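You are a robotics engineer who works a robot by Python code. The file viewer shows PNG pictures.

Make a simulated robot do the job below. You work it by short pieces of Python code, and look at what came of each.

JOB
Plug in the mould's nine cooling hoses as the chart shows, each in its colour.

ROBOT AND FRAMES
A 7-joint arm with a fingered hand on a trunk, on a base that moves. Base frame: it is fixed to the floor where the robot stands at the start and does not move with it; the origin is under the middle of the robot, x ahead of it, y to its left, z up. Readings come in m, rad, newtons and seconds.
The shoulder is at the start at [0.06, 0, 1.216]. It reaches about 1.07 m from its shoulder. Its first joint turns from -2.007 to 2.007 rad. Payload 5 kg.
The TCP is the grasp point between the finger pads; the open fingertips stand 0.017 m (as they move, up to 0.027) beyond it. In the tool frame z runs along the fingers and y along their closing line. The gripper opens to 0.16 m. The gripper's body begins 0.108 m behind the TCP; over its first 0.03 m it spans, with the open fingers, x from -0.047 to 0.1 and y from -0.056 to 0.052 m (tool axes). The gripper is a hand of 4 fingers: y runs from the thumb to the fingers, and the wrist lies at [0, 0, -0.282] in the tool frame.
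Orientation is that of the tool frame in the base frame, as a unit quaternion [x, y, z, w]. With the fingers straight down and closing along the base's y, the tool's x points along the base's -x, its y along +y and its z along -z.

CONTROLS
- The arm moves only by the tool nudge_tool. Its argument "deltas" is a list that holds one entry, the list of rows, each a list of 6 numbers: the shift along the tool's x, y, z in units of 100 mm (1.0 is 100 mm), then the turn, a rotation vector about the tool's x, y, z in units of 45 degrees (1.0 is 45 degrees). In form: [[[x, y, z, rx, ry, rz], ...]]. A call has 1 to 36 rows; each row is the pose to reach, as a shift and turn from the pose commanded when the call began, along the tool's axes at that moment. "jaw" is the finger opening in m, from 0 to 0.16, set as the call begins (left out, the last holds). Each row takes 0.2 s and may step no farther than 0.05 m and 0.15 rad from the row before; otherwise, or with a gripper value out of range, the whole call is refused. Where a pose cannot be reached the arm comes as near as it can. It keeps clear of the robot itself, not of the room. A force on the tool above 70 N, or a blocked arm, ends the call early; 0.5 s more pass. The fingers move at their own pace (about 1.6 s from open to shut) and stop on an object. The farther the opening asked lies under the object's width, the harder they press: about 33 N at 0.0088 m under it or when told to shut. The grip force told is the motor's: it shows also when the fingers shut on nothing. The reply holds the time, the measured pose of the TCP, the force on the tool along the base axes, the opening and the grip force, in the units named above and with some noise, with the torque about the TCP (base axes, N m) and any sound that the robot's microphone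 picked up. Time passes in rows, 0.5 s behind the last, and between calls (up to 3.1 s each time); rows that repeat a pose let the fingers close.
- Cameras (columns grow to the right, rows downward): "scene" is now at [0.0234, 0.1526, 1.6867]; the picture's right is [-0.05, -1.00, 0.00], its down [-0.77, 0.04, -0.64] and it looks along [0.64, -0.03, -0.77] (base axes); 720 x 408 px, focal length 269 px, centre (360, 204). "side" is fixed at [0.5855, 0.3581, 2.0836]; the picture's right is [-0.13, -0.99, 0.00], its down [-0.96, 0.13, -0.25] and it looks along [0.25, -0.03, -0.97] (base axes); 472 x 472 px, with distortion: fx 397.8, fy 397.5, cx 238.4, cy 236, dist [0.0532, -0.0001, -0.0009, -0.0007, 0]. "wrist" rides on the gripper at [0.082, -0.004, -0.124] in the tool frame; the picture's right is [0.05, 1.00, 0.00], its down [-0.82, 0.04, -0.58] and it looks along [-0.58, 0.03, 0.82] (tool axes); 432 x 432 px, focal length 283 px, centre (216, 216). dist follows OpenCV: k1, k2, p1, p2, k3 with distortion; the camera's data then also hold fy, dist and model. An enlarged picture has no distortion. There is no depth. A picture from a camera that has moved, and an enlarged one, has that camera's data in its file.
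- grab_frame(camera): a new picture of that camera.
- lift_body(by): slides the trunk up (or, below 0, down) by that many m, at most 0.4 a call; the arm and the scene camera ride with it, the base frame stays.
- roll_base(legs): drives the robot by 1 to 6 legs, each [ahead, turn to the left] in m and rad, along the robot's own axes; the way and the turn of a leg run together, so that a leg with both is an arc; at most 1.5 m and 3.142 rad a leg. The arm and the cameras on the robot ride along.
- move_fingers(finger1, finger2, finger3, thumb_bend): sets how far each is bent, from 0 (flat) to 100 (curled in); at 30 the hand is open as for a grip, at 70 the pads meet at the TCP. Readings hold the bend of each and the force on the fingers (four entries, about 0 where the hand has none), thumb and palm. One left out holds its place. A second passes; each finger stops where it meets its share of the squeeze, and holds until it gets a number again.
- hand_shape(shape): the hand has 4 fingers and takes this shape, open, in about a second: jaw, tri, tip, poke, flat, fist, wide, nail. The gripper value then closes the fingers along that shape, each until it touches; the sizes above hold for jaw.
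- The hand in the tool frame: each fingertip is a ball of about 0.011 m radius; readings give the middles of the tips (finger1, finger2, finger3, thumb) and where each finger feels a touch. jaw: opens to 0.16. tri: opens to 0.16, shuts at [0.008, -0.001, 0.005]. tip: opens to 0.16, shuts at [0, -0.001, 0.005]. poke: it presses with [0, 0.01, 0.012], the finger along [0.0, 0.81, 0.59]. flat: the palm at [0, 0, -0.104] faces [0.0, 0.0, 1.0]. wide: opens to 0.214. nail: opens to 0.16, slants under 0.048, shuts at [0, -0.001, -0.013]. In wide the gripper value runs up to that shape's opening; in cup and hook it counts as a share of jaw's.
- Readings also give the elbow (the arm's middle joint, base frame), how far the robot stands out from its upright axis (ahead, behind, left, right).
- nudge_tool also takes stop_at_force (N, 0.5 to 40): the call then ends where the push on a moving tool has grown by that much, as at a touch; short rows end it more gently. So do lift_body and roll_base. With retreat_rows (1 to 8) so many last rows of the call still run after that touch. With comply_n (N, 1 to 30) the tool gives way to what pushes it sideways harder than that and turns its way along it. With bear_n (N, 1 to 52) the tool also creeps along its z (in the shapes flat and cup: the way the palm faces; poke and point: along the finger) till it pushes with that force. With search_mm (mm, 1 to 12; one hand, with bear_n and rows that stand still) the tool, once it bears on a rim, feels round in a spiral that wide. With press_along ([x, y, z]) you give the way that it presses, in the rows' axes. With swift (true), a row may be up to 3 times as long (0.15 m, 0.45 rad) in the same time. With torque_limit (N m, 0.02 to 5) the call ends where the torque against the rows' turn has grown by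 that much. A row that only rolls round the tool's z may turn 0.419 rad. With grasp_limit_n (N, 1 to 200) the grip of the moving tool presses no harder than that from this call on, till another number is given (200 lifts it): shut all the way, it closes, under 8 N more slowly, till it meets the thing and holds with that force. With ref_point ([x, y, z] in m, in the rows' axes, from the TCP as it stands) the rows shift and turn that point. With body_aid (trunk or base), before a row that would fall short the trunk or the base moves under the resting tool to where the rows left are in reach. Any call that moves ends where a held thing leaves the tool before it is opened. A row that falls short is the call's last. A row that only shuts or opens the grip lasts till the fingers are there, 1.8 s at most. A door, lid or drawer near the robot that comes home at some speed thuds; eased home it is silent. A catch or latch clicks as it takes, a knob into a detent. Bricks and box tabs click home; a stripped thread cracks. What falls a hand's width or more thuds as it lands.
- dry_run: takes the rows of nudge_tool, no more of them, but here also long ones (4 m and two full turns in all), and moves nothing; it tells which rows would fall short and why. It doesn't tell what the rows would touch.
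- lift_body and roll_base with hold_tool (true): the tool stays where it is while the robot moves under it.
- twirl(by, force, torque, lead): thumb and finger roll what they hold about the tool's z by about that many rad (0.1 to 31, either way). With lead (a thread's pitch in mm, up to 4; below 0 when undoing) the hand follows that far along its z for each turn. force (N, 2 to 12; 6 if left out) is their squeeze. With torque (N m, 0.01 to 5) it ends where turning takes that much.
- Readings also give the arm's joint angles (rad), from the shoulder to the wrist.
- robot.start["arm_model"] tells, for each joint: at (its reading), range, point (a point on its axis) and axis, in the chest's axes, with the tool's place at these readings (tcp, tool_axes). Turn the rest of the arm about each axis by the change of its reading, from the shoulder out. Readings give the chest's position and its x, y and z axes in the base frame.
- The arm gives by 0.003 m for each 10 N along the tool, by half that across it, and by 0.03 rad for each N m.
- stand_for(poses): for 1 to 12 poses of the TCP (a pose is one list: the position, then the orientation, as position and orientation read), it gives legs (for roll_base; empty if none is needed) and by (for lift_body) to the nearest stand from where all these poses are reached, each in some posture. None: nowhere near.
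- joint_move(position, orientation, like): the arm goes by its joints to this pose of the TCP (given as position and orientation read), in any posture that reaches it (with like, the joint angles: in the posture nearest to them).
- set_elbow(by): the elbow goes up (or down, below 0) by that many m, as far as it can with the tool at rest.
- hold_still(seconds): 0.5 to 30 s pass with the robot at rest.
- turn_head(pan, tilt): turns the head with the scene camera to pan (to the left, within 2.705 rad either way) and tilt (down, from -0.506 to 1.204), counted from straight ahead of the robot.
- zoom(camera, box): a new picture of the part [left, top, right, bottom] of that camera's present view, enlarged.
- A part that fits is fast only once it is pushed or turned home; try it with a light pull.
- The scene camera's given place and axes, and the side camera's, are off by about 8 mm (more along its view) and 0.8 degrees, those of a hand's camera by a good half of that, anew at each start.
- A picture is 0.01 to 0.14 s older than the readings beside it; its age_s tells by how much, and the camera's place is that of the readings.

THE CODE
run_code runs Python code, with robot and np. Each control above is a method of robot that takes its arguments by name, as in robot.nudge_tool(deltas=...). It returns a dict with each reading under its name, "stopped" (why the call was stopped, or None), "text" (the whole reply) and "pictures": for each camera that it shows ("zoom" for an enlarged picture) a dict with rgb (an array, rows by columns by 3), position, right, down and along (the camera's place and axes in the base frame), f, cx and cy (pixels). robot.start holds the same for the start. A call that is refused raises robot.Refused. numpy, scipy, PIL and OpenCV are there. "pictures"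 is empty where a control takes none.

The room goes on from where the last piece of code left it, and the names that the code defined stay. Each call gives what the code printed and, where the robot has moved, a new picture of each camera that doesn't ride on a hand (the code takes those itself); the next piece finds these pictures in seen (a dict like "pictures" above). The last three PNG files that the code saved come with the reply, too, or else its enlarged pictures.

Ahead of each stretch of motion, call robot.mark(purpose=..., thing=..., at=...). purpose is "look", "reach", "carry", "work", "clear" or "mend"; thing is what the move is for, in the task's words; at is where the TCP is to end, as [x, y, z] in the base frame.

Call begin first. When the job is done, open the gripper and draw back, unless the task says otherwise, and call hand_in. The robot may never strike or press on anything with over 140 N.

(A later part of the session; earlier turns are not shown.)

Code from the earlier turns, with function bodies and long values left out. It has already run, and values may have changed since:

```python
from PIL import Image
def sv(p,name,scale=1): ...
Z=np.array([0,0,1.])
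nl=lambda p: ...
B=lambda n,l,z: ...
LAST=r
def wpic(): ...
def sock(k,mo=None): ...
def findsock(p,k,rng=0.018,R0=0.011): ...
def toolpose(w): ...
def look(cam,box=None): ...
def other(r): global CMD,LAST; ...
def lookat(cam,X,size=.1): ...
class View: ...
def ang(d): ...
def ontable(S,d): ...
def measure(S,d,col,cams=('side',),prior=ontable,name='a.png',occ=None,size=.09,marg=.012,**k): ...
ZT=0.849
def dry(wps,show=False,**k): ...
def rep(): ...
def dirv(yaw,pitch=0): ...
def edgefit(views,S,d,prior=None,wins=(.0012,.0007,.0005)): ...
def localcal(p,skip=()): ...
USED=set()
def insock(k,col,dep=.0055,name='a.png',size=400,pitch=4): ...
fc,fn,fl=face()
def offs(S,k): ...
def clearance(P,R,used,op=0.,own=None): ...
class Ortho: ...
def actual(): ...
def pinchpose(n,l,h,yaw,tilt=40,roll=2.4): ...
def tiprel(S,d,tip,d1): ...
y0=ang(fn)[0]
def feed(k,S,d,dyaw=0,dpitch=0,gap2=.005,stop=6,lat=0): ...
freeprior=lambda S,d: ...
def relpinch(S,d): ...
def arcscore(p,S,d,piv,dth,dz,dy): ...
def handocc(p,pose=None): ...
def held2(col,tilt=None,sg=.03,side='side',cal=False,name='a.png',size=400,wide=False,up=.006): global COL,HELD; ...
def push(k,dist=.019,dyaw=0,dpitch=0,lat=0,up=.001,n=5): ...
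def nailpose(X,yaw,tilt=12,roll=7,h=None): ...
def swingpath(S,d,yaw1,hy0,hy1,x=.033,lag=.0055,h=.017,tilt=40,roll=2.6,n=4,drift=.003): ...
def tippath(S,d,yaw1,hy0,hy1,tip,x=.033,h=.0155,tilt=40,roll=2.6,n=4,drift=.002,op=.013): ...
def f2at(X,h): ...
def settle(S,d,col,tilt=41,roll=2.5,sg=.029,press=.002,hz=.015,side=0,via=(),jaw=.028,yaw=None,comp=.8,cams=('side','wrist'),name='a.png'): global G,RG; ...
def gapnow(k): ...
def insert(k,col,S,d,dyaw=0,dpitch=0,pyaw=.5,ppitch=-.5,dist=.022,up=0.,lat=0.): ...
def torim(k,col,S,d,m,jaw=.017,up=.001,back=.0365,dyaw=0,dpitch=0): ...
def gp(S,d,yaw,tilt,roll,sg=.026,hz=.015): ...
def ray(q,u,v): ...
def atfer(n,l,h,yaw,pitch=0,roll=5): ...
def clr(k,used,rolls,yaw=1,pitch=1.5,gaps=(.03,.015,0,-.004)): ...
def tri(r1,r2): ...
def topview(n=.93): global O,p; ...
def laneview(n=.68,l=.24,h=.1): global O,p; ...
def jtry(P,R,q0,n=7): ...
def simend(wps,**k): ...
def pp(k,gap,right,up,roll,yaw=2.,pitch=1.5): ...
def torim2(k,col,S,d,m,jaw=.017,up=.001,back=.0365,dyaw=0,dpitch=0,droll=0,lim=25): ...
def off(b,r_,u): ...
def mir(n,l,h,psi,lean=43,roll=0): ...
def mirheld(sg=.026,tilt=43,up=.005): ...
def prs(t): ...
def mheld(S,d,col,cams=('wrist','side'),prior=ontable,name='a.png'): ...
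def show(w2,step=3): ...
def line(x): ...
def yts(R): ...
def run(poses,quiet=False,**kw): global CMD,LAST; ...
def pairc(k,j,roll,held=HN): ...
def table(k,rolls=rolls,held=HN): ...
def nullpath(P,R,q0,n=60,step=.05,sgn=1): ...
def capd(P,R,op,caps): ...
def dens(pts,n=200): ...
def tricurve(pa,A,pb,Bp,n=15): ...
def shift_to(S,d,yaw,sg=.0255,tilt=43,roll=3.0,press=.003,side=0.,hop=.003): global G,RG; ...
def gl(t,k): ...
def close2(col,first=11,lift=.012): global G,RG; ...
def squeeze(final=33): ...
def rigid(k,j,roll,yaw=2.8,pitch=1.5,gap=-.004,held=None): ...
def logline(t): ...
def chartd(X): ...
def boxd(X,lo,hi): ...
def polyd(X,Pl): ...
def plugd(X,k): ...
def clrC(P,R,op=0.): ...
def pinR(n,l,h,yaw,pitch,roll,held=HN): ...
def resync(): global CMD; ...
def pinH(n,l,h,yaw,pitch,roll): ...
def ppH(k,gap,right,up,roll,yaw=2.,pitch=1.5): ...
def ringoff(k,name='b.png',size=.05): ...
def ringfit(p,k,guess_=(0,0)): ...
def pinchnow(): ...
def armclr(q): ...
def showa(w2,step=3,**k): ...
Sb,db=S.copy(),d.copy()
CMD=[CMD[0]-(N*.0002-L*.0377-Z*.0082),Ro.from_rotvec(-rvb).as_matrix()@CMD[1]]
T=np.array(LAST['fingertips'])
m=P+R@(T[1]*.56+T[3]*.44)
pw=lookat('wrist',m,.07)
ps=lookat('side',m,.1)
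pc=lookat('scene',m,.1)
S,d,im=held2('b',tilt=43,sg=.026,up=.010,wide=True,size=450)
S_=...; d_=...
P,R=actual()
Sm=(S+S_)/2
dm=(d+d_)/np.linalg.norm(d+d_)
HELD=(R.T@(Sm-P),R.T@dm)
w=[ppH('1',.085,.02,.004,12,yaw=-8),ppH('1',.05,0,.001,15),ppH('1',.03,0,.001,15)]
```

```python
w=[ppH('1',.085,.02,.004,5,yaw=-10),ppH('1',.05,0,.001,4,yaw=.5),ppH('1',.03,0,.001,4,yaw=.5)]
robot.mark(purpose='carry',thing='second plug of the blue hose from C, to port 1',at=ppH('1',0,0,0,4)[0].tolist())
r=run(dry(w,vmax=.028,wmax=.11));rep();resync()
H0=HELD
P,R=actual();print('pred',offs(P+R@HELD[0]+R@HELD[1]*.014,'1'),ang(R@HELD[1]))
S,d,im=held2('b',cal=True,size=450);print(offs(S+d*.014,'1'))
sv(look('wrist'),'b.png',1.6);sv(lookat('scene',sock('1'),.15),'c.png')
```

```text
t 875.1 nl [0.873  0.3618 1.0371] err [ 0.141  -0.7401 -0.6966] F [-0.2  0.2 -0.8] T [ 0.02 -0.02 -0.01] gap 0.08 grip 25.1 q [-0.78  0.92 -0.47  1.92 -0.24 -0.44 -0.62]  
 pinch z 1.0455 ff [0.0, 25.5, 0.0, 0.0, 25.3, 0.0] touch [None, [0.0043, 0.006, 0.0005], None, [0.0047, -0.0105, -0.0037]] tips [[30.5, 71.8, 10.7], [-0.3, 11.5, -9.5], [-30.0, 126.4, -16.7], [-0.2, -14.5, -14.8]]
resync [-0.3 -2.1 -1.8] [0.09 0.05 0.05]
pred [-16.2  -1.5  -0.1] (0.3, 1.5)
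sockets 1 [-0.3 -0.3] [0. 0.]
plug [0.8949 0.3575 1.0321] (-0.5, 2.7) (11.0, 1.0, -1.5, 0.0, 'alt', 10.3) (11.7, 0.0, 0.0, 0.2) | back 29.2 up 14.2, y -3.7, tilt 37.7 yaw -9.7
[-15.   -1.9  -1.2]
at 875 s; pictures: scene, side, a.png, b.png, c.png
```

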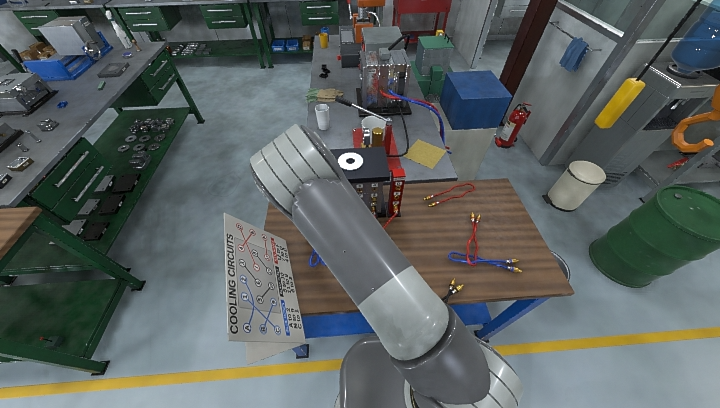

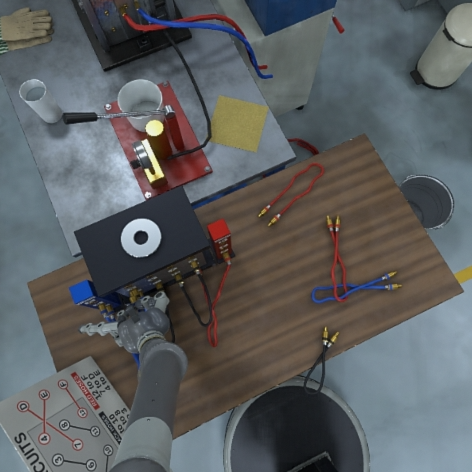

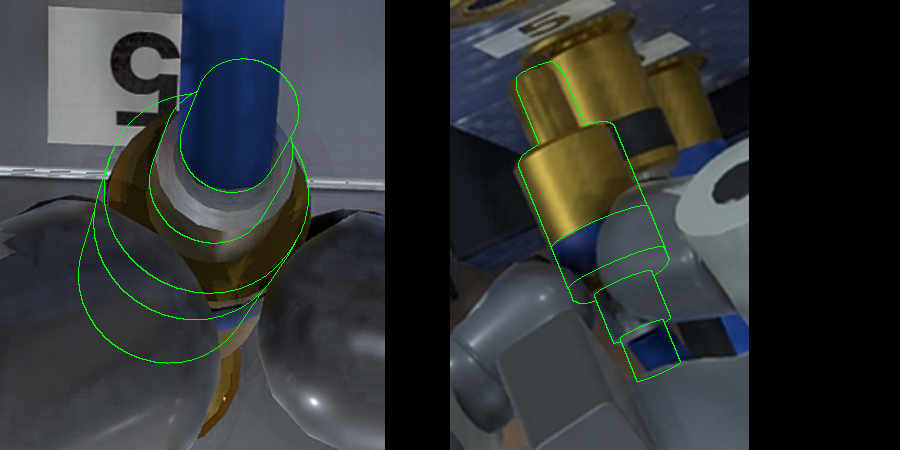

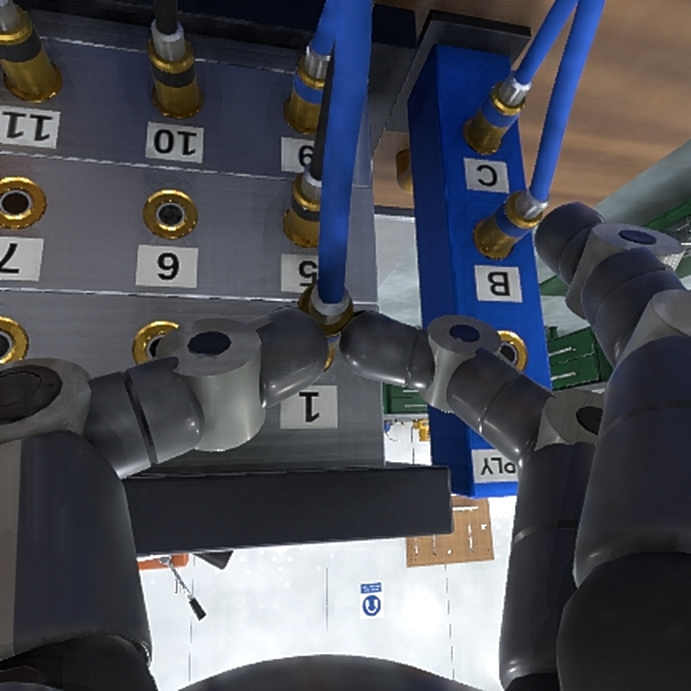

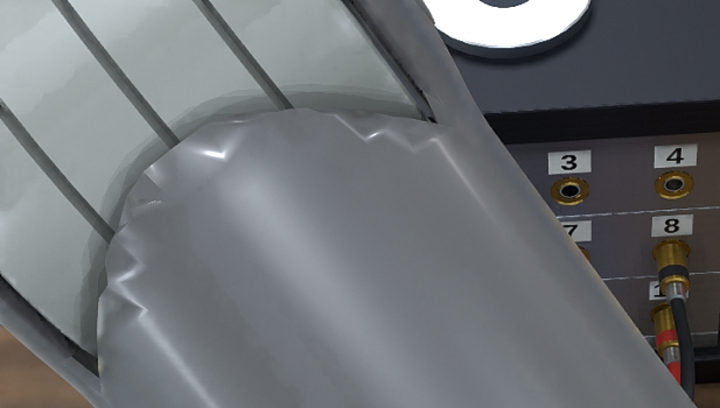

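```python
HELD=H0
w_=wpic();P,R=toolpose(w_);sh=localcal(look('wrist',[20,20,412,412]));print(sh)
S,d=P+R@HELD[0],R@HELD[1]
pw=lookat('wrist',S-d*.024,.04);ps=lookat('side',S-d*.012,.08)
vw=View(pw,'b',S,d,occ=handocc(pw,(P,R)),marg=.006);vs_=View(ps,'b',S,d,occ=handocc(ps,(P,R)),marg=.012)
Image.fromarray(np.hstack([vw.show(S,d,size=700),vs_.show(S,d,size=700)])).save('a.png')
im=np.clip((pw['rgb']/255.)**.7*255,0,255).astype(np.uint8);Image.fromarray(im).resize((864,864),Image.LANCZOS).save('b.png')
```

```text
sockets 1 [-0.2 -0.3] [0. 0.]
[-0.0001  0.0002  0.0003]
at 875 s; pictures: a.png, b.png
```

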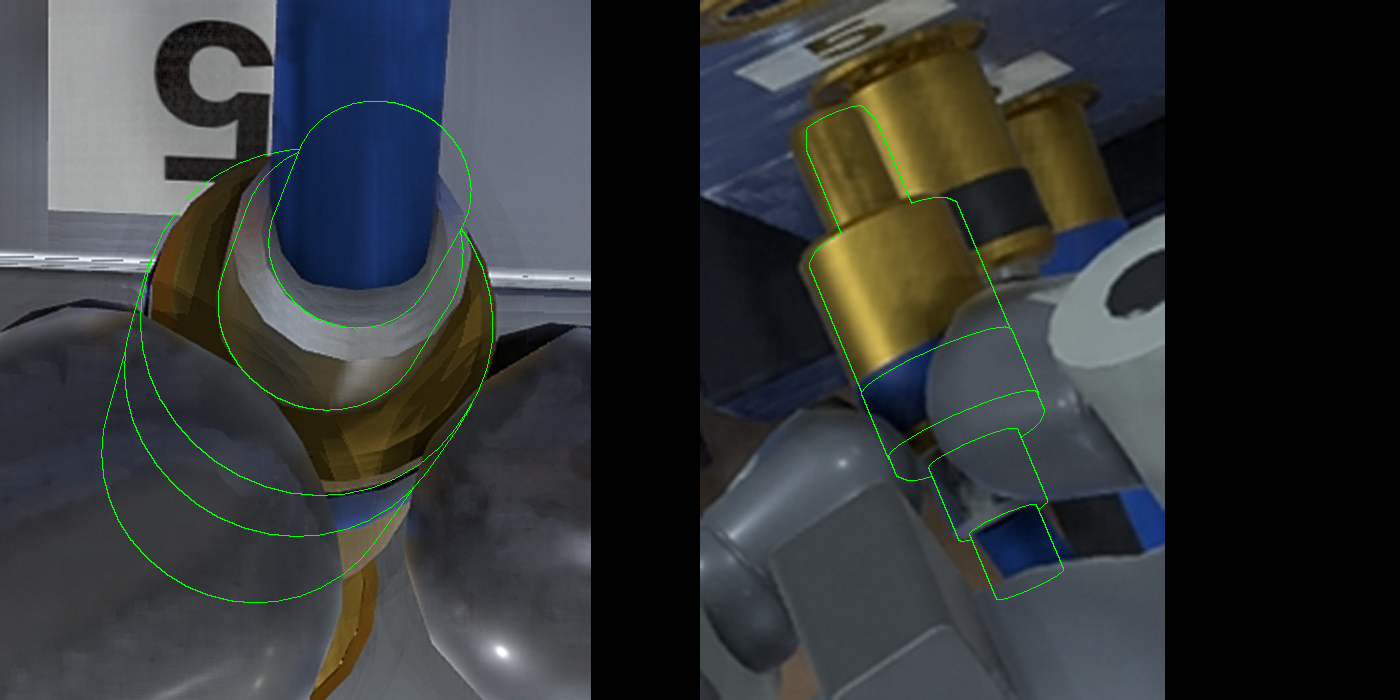

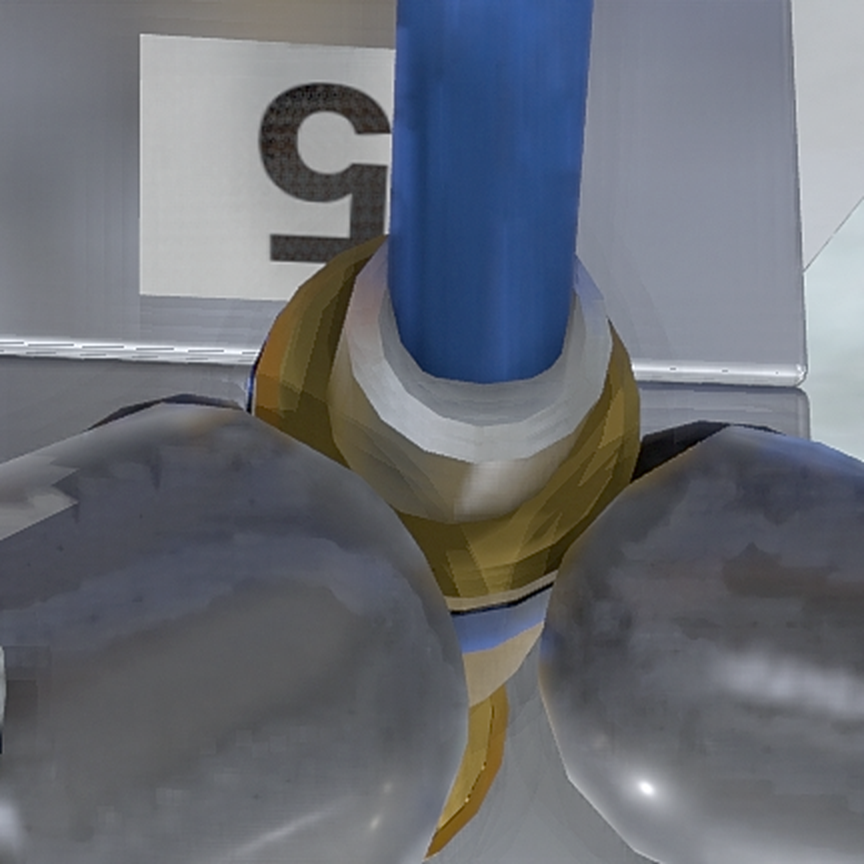

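```python
def refit(col,k,cal=True,name='a.png',size=500,side=True):
    global HELD
    P,R=toolpose(wpic());sh=localcal(look('wrist',[20,20,412,412])) if cal else np.zeros(3);P=P+sh
    S0,d0=P+R@HELD[0],R@HELD[1]
    pw=lookat('wrist',S0-d0*.02,.05);pw['position']=pw['position']+sh
    vs=[View(pw,col,S0,d0,occ=handocc(pw,(P,R)),marg=.006)]
    if side:
        ps=lookat('side',S0-d0*.012,.08);vs.append(View(ps,col,S0,d0,occ=handocc(ps,(P,R)),marg=.012))
    u=np.cross(d0,np.cross(Z,d0));u/=np.linalg.norm(u)
    S,d=edgefit(vs,S0,d0,prior=lambda S,d:np.array([((d-d0)@u)/.01,((S-S0)@u)/.0005]),wins=(.001,.0006,.0004))
    Image.fromarray(np.hstack([v.show(S,d,size=size) for v in vs])).save(name)
    HELD=(R.T@(S-P),R.T@d);print('tip',offs(S+d*.014,k),'dir',ang(d),'moved',((S+d*.014-S0-d0*.014)*1e3).round(1));return S,d
S,d=refit('b','1',name='b.png')
P1,R1=tiprel(S,d,sock('1')-fn*.003,dirv(y0+1,1.5))
r=run(dry([(P1,R1)],vmax=.008))
S,d=refit('b','1')
```

```text
sockets 1 [-0.2 -0.3] [0. 0.]
tip [-15.8  -0.9  -0.3] dir (1.4, 0.9) moved [ 0.3  1.  -0.1]
t 876.0 nl [0.8858 0.3617 1.038 ] err [ 0.4652 -0.0314  2.0809] F [-0.5 -0.6 -1.2] T [ 0.01  0.01 -0.01] gap 0.08 grip 25.8 q [-0.77  0.94 -0.47  1.88 -0.24 -0.43 -0.62]  
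sockets 1 [0.4 1.6] [0. 0.]
tip [-3.7  1.3 -0.1] dir (2.0, 0.6) moved [-0.5  0.9 -0.7]
at 876 s; pictures: scene, side, b.png, a.png
```

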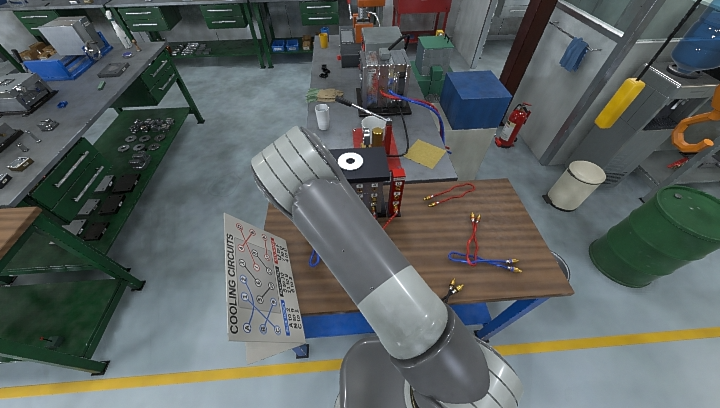

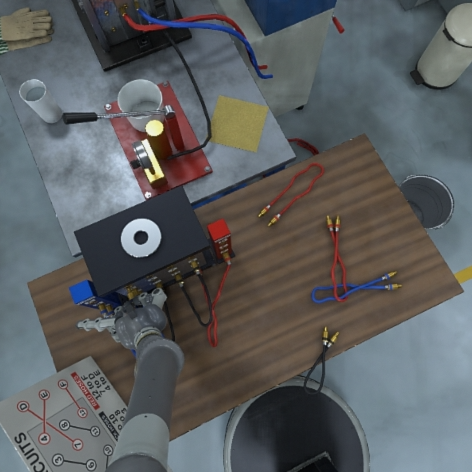

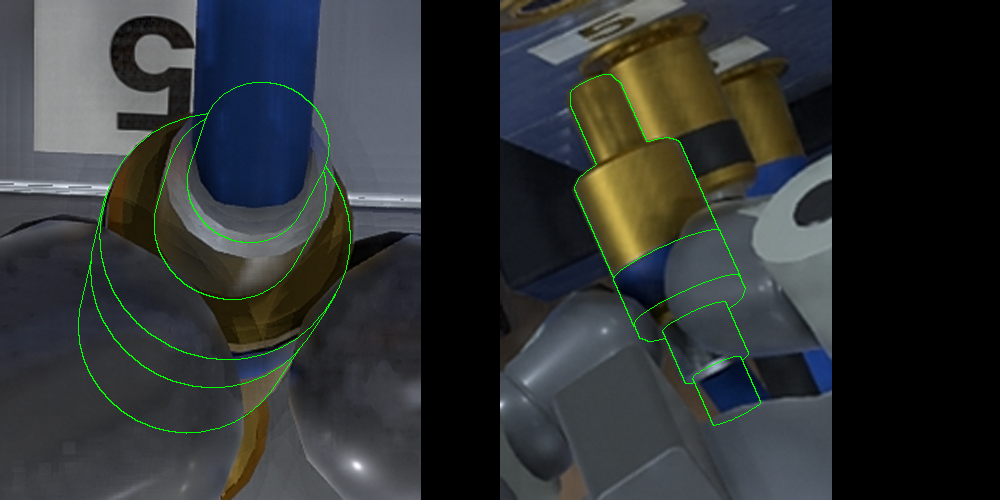

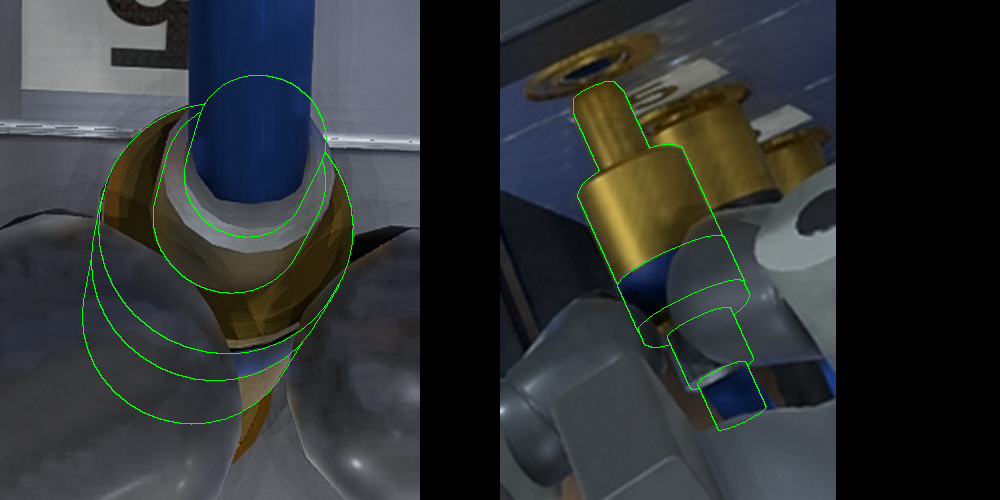

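```python
res=[refit('b','1',name='a.png') for i in range(4)]
S=np.mean([a for a,b in res],0);d=np.mean([b for a,b in res],0);d/=np.linalg.norm(d);print(offs(S+d*.014,'1'),ang(d))
for i in range(3):
    p=look('wrist',[20,20,412,412]);print([(k,(findsock(p,k,rng=.004,R0=.0115) or {}).get('off',np.zeros(2)).round(4).tolist()) for k in ('6','7','2')],nl(p['position']))
```

```text
sockets 2 [0.3 1.2] [0.1 0.4]
tip [-3.9  1.4  0.2] dir (2.0, 0.5) moved [-0.2 -0.  -0. ]
sockets 3 [0.2 0.9] [0.2 0.4]
tip [-4.   1.5  0.6] dir (1.9, 0.5) moved [-0.1 -0.2  0.1]
sockets 2 [0.3 1.1] [0.1 0.4]
tip [-4.   1.4  0.3] dir (2.0, 0.5) moved [-0.   0.1  0. ]
sockets 1 [0.4 1.6] [0. 0.]
tip [-3.9  1.6 -0.2] dir (2.4, 0.5) moved [ 0.   0.3 -0.1]
[-3.9  1.5  0.2] (2.1, 0.5)
[('6', [0.0004, 0.0016]), ('7', [0.0, 0.0]), ('2', [0.0001, 0.0006])] [0.7448 0.3381 1.0759]
[('6', [0.0004, 0.0016]), ('7', [0.0, 0.0]), ('2', [0.0001, 0.0007])] [0.7448 0.3381 1.0759]
[('6', [0.0004, 0.0016]), ('7', [0.0, 0.0]), ('2', [0.0002, 0.0007])] [0.7448 0.3381 1.0759]
at 876 s; pictures: a.png
```

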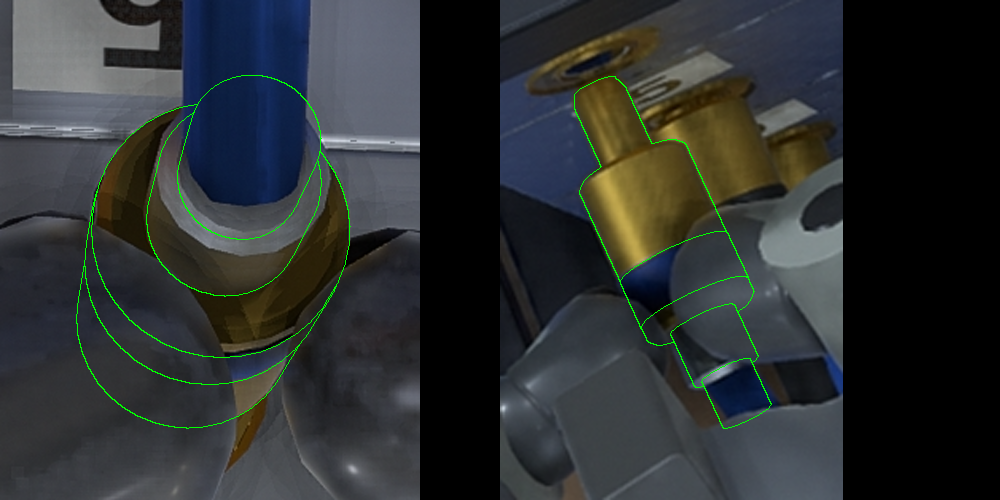

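```python
S=S+Z*.0004
robot.mark(purpose='work',thing='blue plug into port 1',at=(CMD[0]+fn*.018).tolist())
k='1';g0=(sock(k)-S)@fn-gapnow(k)
r=feed(k,S,d,dyaw=-.5,dpitch=.5,gap2=.004,stop=7);g=gapnow(k)+g0;print('gap after feed %.1f'%(g*1e3),'F',nl(np.array(r['force'])).round(1));rep()
S,d=refit('b','1')
```

```text
t 878.1 nl [0.8959 0.362  1.0377] err [0. 0. 0.] F [-2.1 -1.   0.2] T [ 0.03  0.03 -0.06] gap 0.08 grip 27.8 q [-0.77  0.96 -0.48  1.85 -0.23 -0.41 -0.62] STOP stopped in row 6: the force on the tool changed by as much as was asked; the commanded pose now lies on the row's line, as far along as the tool got 
  >> ["stopped in row 6: the force on the tool changed by as much as was asked; the commanded pose now lies on the row's line, as far along as the tool got"]
gap after feed 6.9 F [-2.1 -1.   0.2]
 pinch z 1.0472 ff [0.0, 26.4, 0.0, 0.0, 28.1, 0.0] touch [None, [0.0047, 0.0056, 0.0002], None, [0.0044, -0.011, -0.0016]] tips [[30.5, 71.8, 10.7], [-0.3, 11.5, -9.5], [-30.0, 126.4, -16.7], [-0.2, -14.5, -14.8]]
sockets 3 [0.4 1.4] [0.4 0.4]
tip [7.4 0.2 0.2] dir (0.8, 1.7) moved [-0.1 -0.6  0.5]
at 878 s; pictures: scene, side, a.png
```

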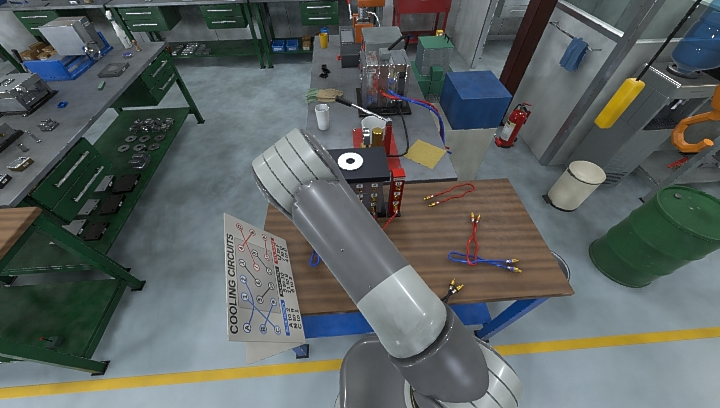

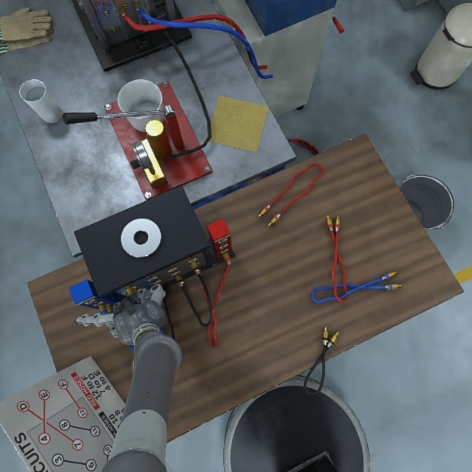

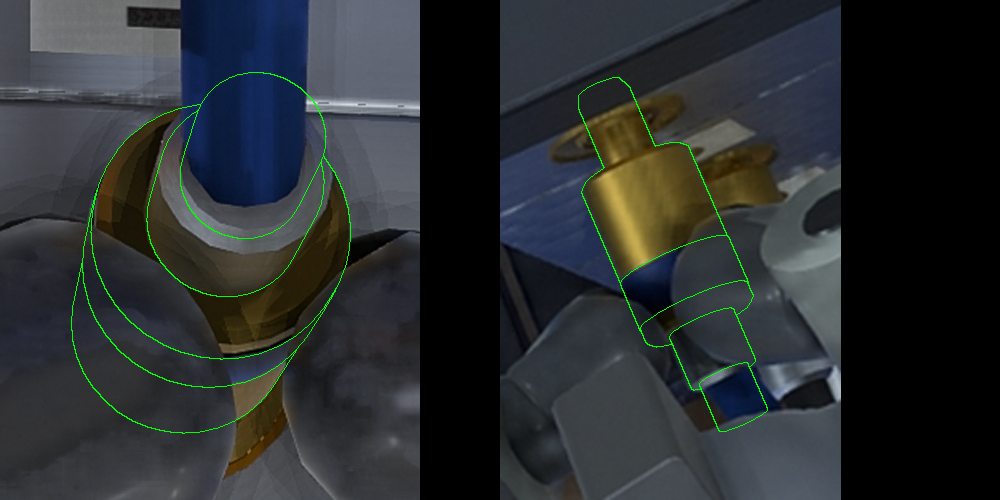

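```python
r=push('1',dist=.021,dyaw=0,dpitch=-.5,up=0.);rep()
S,d,m=insock('1','b',pitch=1,dep=.001)
```

```text
t 879.6 nl [0.9114 0.3614 1.0376] err [-5.5636 -0.5085 -0.0825] F [-12.1  -1.    2. ] T [ 0.01 -0.06 -0.04] gap 0.0801 grip 30.3 q [-0.71  0.96 -0.43  1.79 -0.3  -0.35 -0.61]  {'heard': 'snap'}
  ff [0.0, 29.8, 0.0, 0.1, 31.0, 0.0] f3 gap 8.0 heard snap
 pinch z 1.0484 ff [0.0, 29.8, 0.0, 0.1, 31.0, 0.0] touch [None, [0.0066, 0.0058, 0.0008], None, [0.0045, -0.0114, -0.0018]] tips [[30.5, 71.8, 10.7], [0.4, 13.1, -9.8], [-30.0, 126.4, -16.7], [-1.1, -13.9, -16.0]]
sockets 3 [0.3 0.7] [0.1 0.2]
gap -0.9 mm dir (-1.3, -0.0) (10.8, -0.4, 0.5, 0.4, 'alt', 7.9) pinch back 21.9 left 1.6 up 13.7
at 880 s; pictures: scene, side, a.png
```

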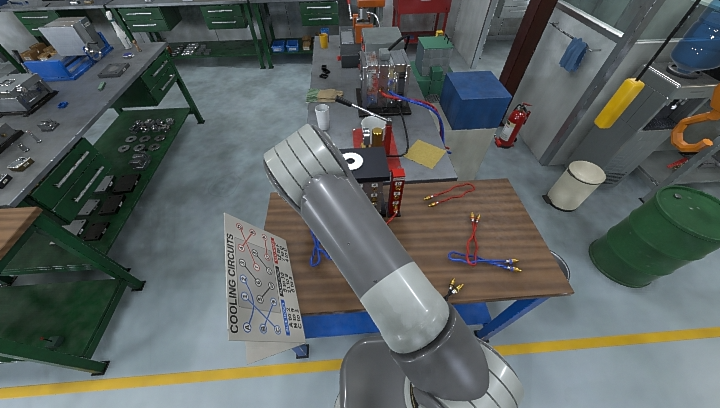

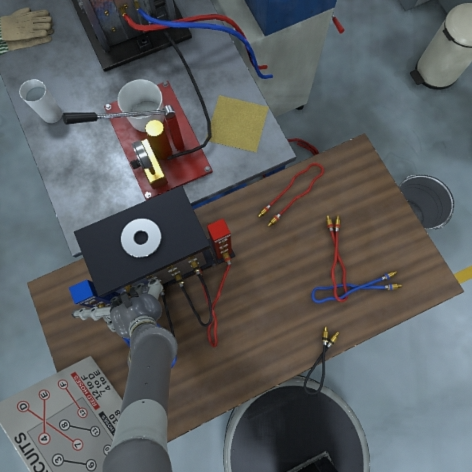

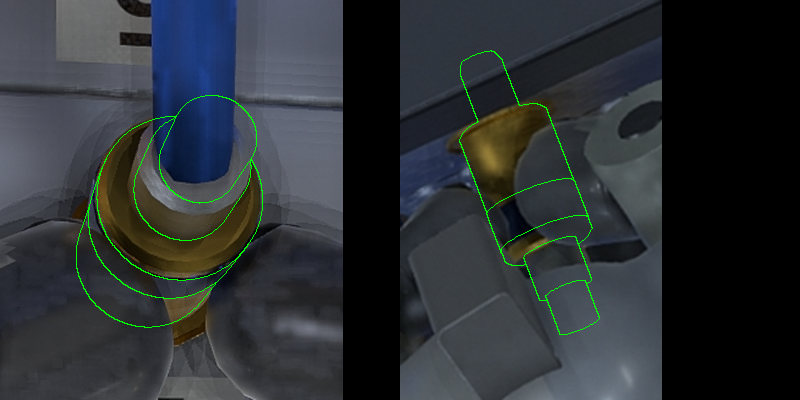

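```python
USED.add('1')
for k in ['E','7','6','4','D','3','2','A']: table(k)
O=Ortho(.78,-.14,.72,h=.009);O.show('a.png')
```

```text
port E        -20    -15    -10     -5      0      5     10     15     20     25     30     40     50     60     70     80
   fixed                                                                                 -2f3t -11f3t  -4f3t              
     D      ri:11  ca:11  ca:14  ca:13  ca:10   ri:8  ri:11   ri:9   ri:8  ri:12   ri:8   ri:9    R-2    R-8    R-8    R-2
     4                R0    R-3    R-6    R-9   R-11   R-11   R-11    R-7     R0  f1:13   f1:8                            
     8 *      R-3     R1  f1:10  f1:18  f1:11   f1:3                                                                      
port 7        -20    -15    -10     -5      0      5     10     15     20     25     30     40     50     60     70     80
   fixed                                                                                 -2f3t -11f3t -11f3t -11f3t -11f3t
     D                                                                                                 wr:13  wr:15   wr:3
     E                                                                                                               wr:12
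     1 *                                   R1    R-3   R-10   R-11    R-5          f1:6                                   
     2      pa:11  f2:10   f3:8     R0    R-1    R-2     R0     R0   f1:4   f1:9  f1:13   f1:8                            
     3      ri:11  ca:11  ca:14  ca:13  ca:10   ri:8  ri:11   ri:9   ri:8  ri:12   ri:8   ri:9    R-2    R-8    R-8    R-2
     4        R-3    R-4    R-2     R0  th:21  th:23  th:21  th:17  pa:17  pa:18  pa:19  pa:19  pa:19  pa:17  f2:14     R0
     5 *     R-11   R-11   R-10    R-2  f1:11  f1:24  f1:10                                                               
     6        R-7    R-5    R-2     R0                                                                                    
     8 *                                  R-1    R-4    R-8   R-10   R-14   R-14   R-14    R-6  ri:13  ri:13  ri:15  ca:13
     9 *    f1:10                                                                                                         
    12 *                                                                                                        R-5    R-6
port 6        -20    -15    -10     -5      0      5     10     15     20     25     30     40     50     60     70     80
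   fixed                                                                                 -2f3t -11f3t -11f3t -11f3t -11f3t
     1 *    pa:11  f2:10   f3:8     R0    R-1    R-2     R0     R0   f1:4   f1:9  f1:13   f1:8                            
     2      ri:11  ca:11  ca:14  ca:13  ca:10   ri:8  ri:11   ri:9   ri:8  ri:12   ri:8   ri:9    R-2    R-8    R-8    R-2
     3        R-3    R-4    R-2     R0  th:21  th:23  th:21  th:17  pa:17  pa:18  pa:19  pa:19  pa:19  pa:17  f2:14     R0
     4                                                                                   pa:10  pa:17  wr:22  pa:16  pa:13
     5 *      R-7    R-5    R-2     R0                                                                                    
     7                                    R-1    R-4    R-8   R-10   R-14   R-14   R-14    R-6  ri:13  ri:13  ri:15  ca:13
     8 *                                                                                                pa:3  pa:22  pa:29
    11 *                                                                                                        R-5    R-6
port 4        -20    -15    -10     -5      0      5     10     15     20     25     30     40     50     60     70     80
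   fixed                                       -2f3t  -9f3t -10f3t -10f3t  -8f3t   0f3t                                   
     D                                                                        R1     R0   th:8  th:15  th:21  pa:21  pa:20
     2       R-11   R-11   R-10    R-2  f1:11  f1:24  f1:10                                                               
     3        R-7    R-5    R-2     R0                                                                                    
     6      f1:10                                                                                                         
port D        -20    -15    -10     -5      0      5     10     15     20     25     30     40     50     60     70     80
   fixed                                       -2f3t  -9f3t -10f3t -10f3t  -8f3t   0f3t                                   
     4        R-3     R1  f1:10  f1:18  f1:11   f1:3                                                                      
port 3        -20    -15    -10     -5      0      5     10     15     20     25     30     40     50     60     70     80
   fixed                                       -2f3t  -9f3t -10f3t -10f3t  -8f3t   0f3t                                   
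     D                                                                                                               wr:12
     1 *     R-11   R-11   R-10    R-2  f1:11  f1:24  f1:10                                                               
     2        R-7    R-5    R-2     R0                                                                                    
     4                                    R-1    R-4    R-8   R-10   R-14   R-14   R-14    R-6  ri:13  ri:13  ri:15  ca:13
     5 *    f1:10                                                                                                         
     8 *                                                                                                        R-5    R-6
port 2        -20    -15    -10     -5      0      5     10     15     20     25     30     40     50     60     70     80
   fixed                                       -2f3t  -6f3t  -8f3t -10f3t  -8f3t   0f3t                                   
     1 *      R-7    R-5    R-2     R0                                                                                    
     3                                    R-1    R-4    R-8   R-10   R-14   R-14   R-14    R-6  ri:13  ri:13  ri:15  ca:13
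     4                                                                                                  pa:3  pa:22  pa:29
     7                                                                                                          R-5    R-6
port A        -20    -15    -10     -5      0      5     10     15     20     25     30     40     50     60     70     80
   fixed                                                                                                                  
     1 *                                                                      R1     R0   th:8  th:15  th:21  pa:21  pa:20
     2                                                                                                               wr:12
at 880 s; pictures: a.png
```

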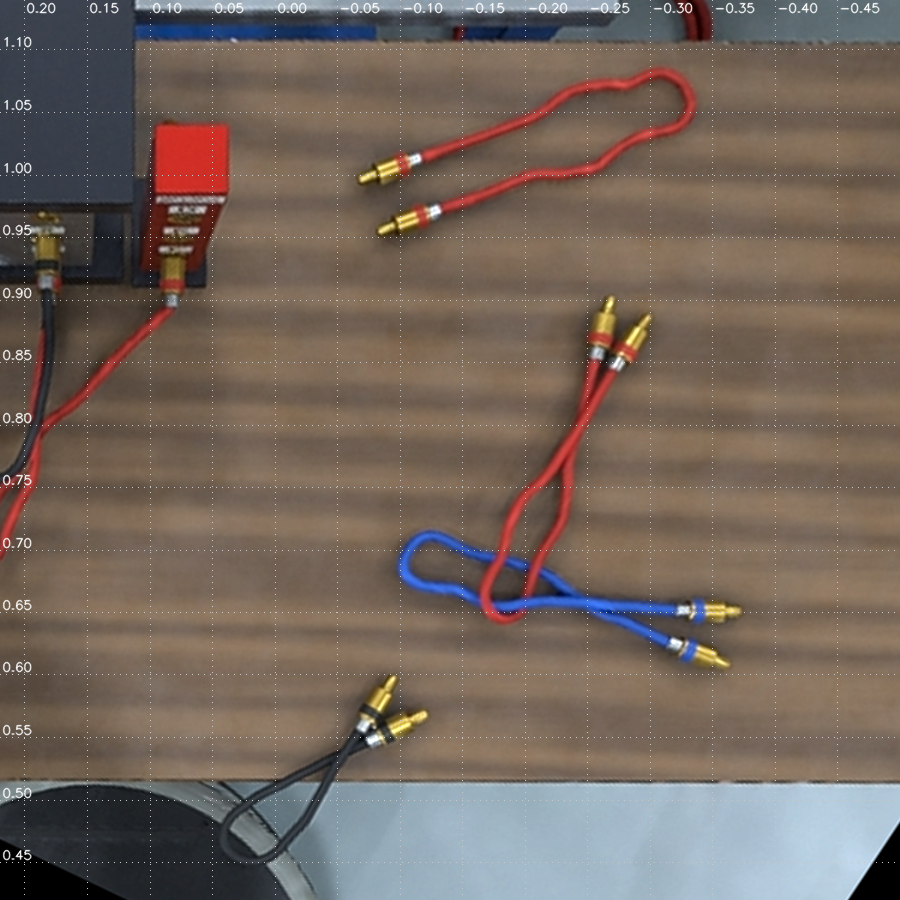

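```python
Ortho(.675,-.22,.3,h=.009).show('a.png');Ortho(.84,-.26,.18,h=.009).show('b.png');sv(lookat('scene',B(.68,-.2,ZT+.01),.22),'c.png',1.5)
```

```text
at 880 s; pictures: a.png, b.png, c.png
```

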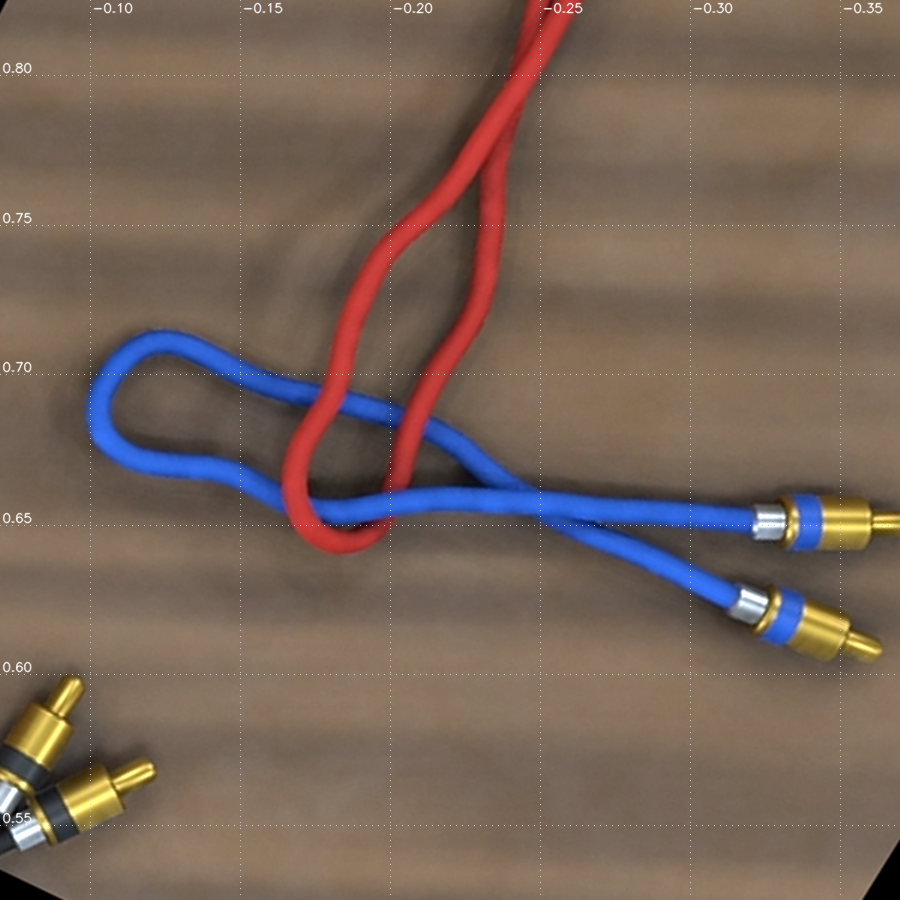

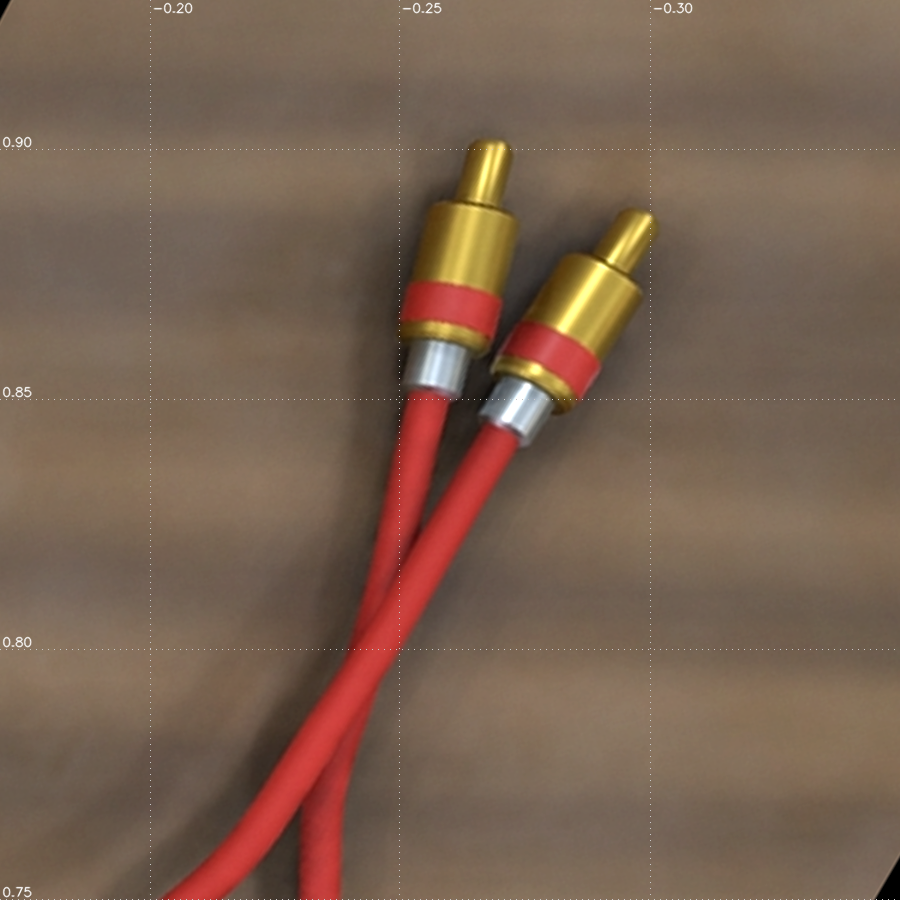

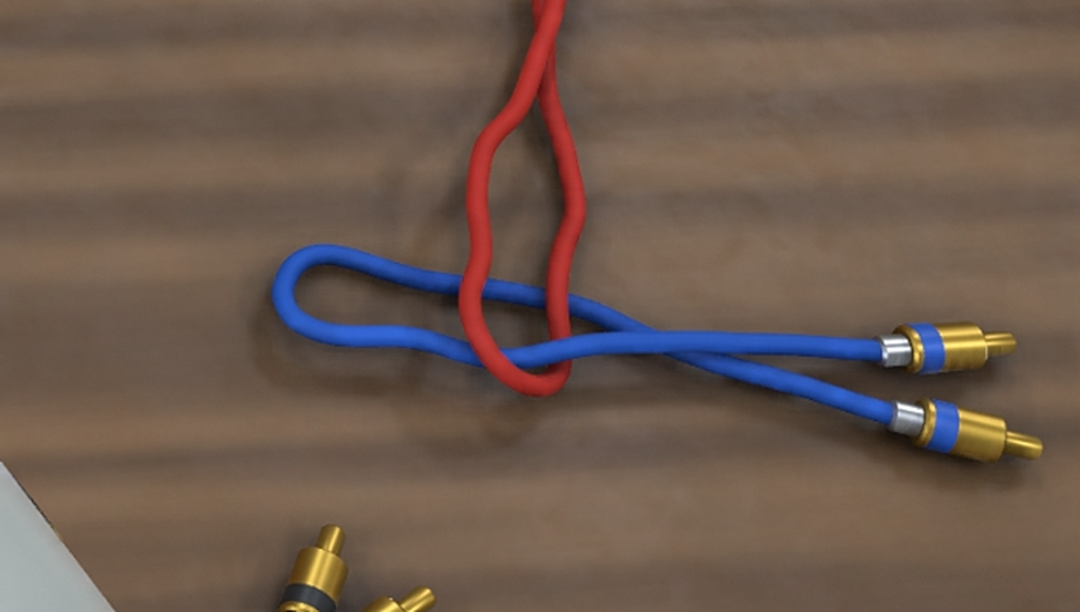

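```python
pa=lookat('side',B(.75,-.21,ZT+.01),.3);pb=lookat('scene',B(.75,-.21,ZT+.01),.3)
sv(pa,'a.png',2);sv(pb,'b.png',2);print(pa['rgb'].shape,pb['rgb'].shape,nl(pa['position']),nl(pb['position']))
```

```text
(472, 472, 3) (408, 720, 3) [0.6725 0.1555 2.0826] [0.1975 0.2864 1.8365]
at 880 s; pictures: a.png, b.png
```

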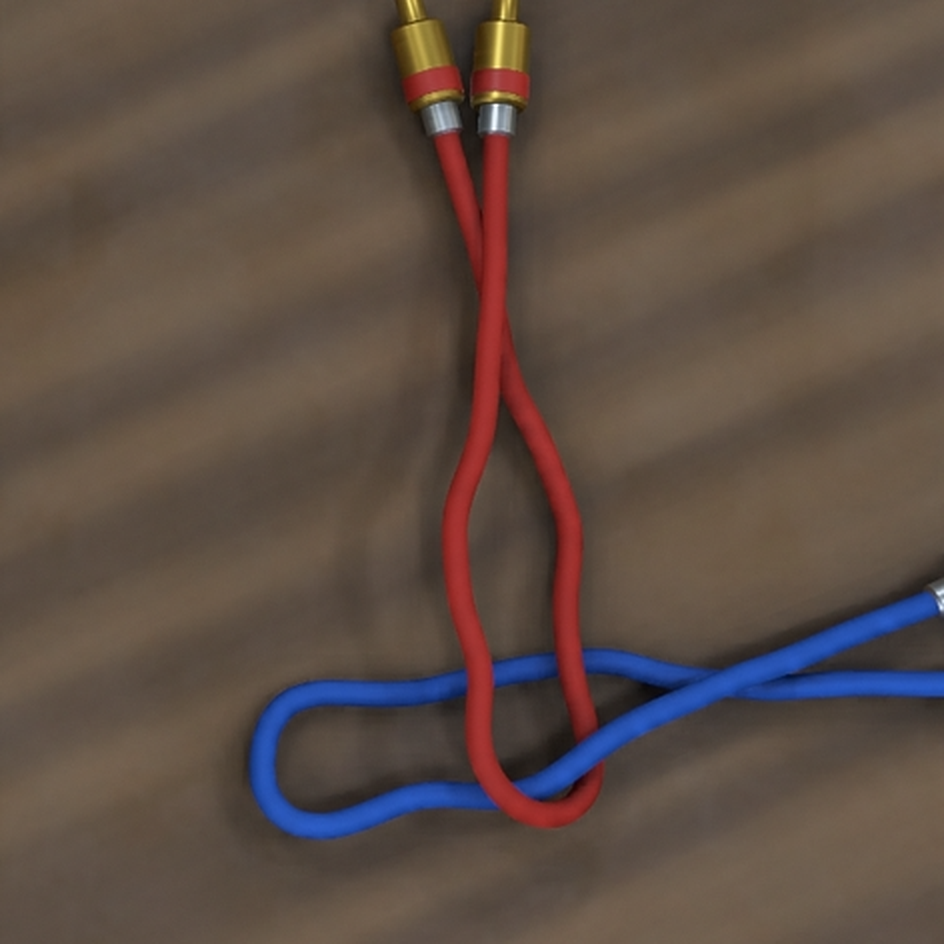

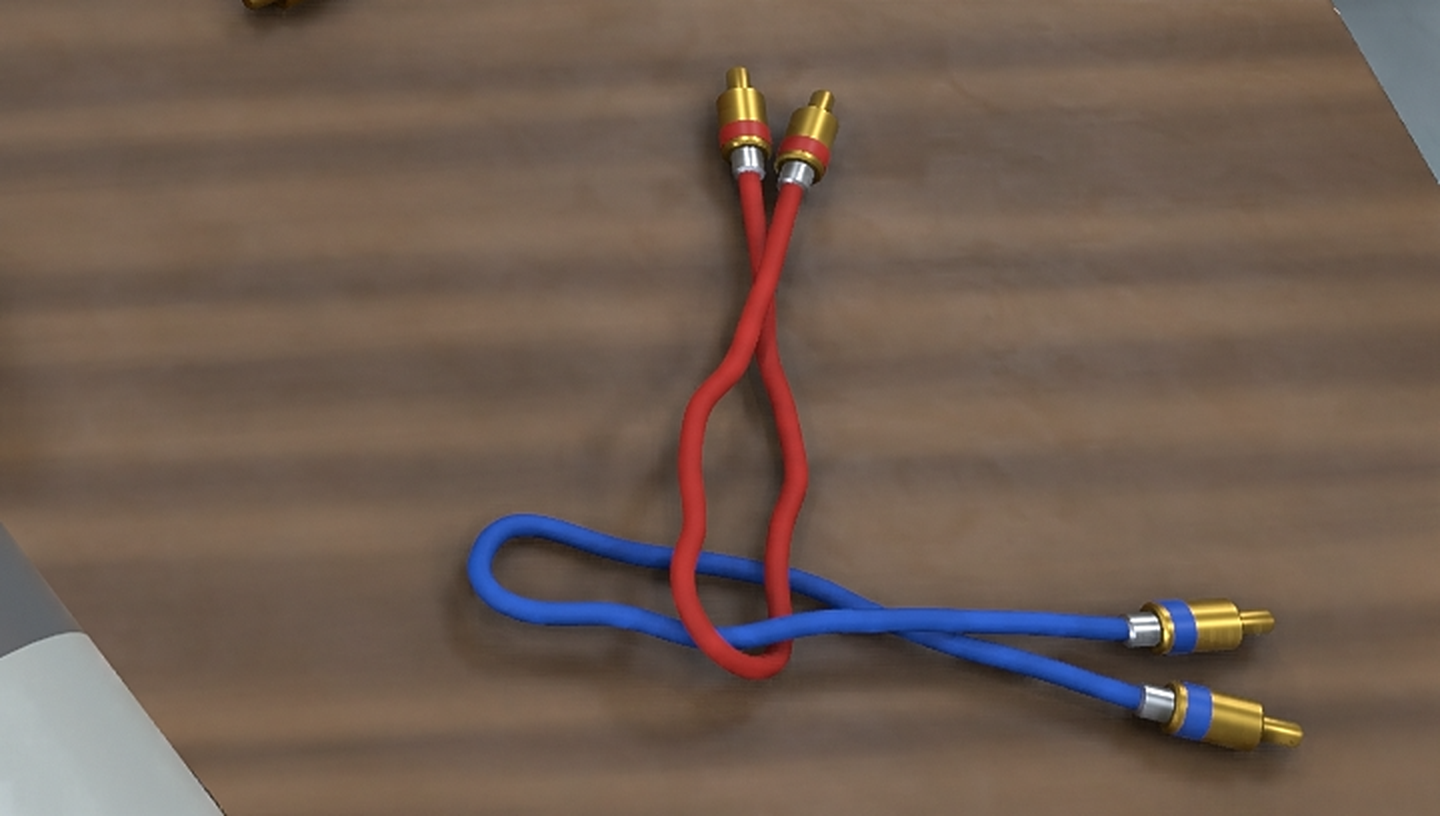

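```python
for a,b in [((497,136),(791,188)),((484,440),(738,362)),((456,515),(696,415)),((461,610),(690,480)),((481,680),(689,535)),((484,765),(690,622)),((545,815),(755,668)),((570,520),(795,478)),((262,755),(480,572))]:
    X,e=tri(ray(pa,a[0]/2-.25,a[1]/2-.25),ray(pb,b[0]/2-.25,b[1]/2-.25));print((nl(X)-[0,0,ZT]).round(4),round(e*1e3,1))
A=np.array([(497,136),(494,250),(488,380),(484,440),(468,482),(456,520),(460,600),(479,670),(480,740),(500,790),(545,815)])/2-.25
Bp=np.array([(791,188),(775,255),(752,325),(738,362),(710,393),(695,420),(690,475),(692,520),(684,590),(712,648),(755,668)])/2-.25
Xs,es=tricurve(pa,A,pb,Bp);print((np.array([nl(x) for x in Xs])-[0,0,ZT])[::4].round(4),(es[::4]*1e3).round(1))
```

```text
[ 0.8434 -0.2697  0.0116] 0.3
[ 0.7559 -0.2111  0.0327] 0.7
[ 0.7396 -0.1932  0.025 ] 0.8
[ 0.7124 -0.1801  0.0277] 0.8
[ 0.6912 -0.1742  0.0268] 1.6
[ 0.667  -0.169   0.0101] 3.1
[ 0.6444 -0.1785  0.0194] 8.3
[ 0.7238 -0.2319  0.0017] 0.8
[ 0.7006 -0.1103 -0.0076] 0.3
[[ 0.8434 -0.2697  0.0116]
 [ 0.8292 -0.2625  0.01  ]
 [ 0.8155 -0.2543  0.0089]
 [ 0.8017 -0.2449  0.0111]
 [ 0.7879 -0.2356  0.0134]
 [ 0.7738 -0.2263  0.0172]
 [ 0.7595 -0.2148  0.0278]
 [ 0.7484 -0.2024  0.0315]
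 [ 0.7378 -0.1913  0.0304]
 [ 0.7248 -0.1843  0.0279]
 [ 0.7101 -0.1786  0.0321]
 [ 0.696  -0.1771  0.0242]
 [ 0.6826 -0.1684  0.032 ]
 [ 0.6689 -0.1627  0.0314]
 [ 0.6546 -0.1657  0.0247]] [0.3 0.  0.1 0.  0.  0.  0.1 0.  0.  0.5 0.  0.7 0.  0.  0.1]
at 880 s; pictures: none, as the robot has not moved
```

```python
XR=np.array([.742,-.196,.029])
w=[pinchpose(.80,.30,.26,5,42,3),pinchpose(.73,-.12,.17,-30,28,3),pinchpose(XR[0]-.012,XR[1]+.008,.075,-36,22,3)]
P0,R0=CMD[0].copy(),CMD[1].copy();out=(P0-fn*.025+R0@np.array([-.73,0,-.68])*.02,R0)
showa([(P0-fn*.008,R0),out]+w,3)
```

```text
[0.898 0.358 0.202] [-0.73  0.95 -0.44  1.82 -0.29 -0.37 -0.61  0.  ] (0.285, array([0.49, 0.34, 1.57])) (153, 'f1')
[0.821 0.31  0.248] [-0.78  0.74 -0.51  2.13 -0.25 -0.49 -0.63  0.  ] (0.333, array([0.44, 0.32, 1.63])) (202, 'f1')
[0.783 0.203 0.239] [-0.63  0.69 -0.53  2.28 -0.3  -0.58 -0.58  0.  ] (0.403, array([0.46, 0.28, 1.65])) (281, 'f1')
[0.763 0.083 0.213] [-0.38  0.73 -0.53  2.28 -0.43 -0.61 -0.49  0.  ] (0.477, array([0.5 , 0.22, 1.64])) (369, 'f1')
[ 0.744 -0.037  0.188] [-0.12  0.79 -0.51  2.21 -0.63 -0.58 -0.37  0.  ] (0.506, array([0.52, 0.15, 1.62])) (464, 'f1')
[ 0.73  -0.141  0.138] [ 0.13  0.93 -0.45  2.02 -0.86 -0.51 -0.19  0.  ] (0.516, array([0.55, 0.07, 1.58])) (551, 'f1')
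[ 0.73  -0.188  0.075] [ 0.28  1.08 -0.38  1.83 -1.04 -0.45 -0.04  0.  ] (0.52, array([0.56, 0.02, 1.52])) (590, 'f1')
[ 0.73  -0.188  0.075] [ 0.28  1.08 -0.38  1.83 -1.04 -0.45 -0.04  0.  ] (0.52, array([0.56, 0.02, 1.52])) (590, 'f1')
19 every row is in reach
at 880 s; pictures: scene, side
```

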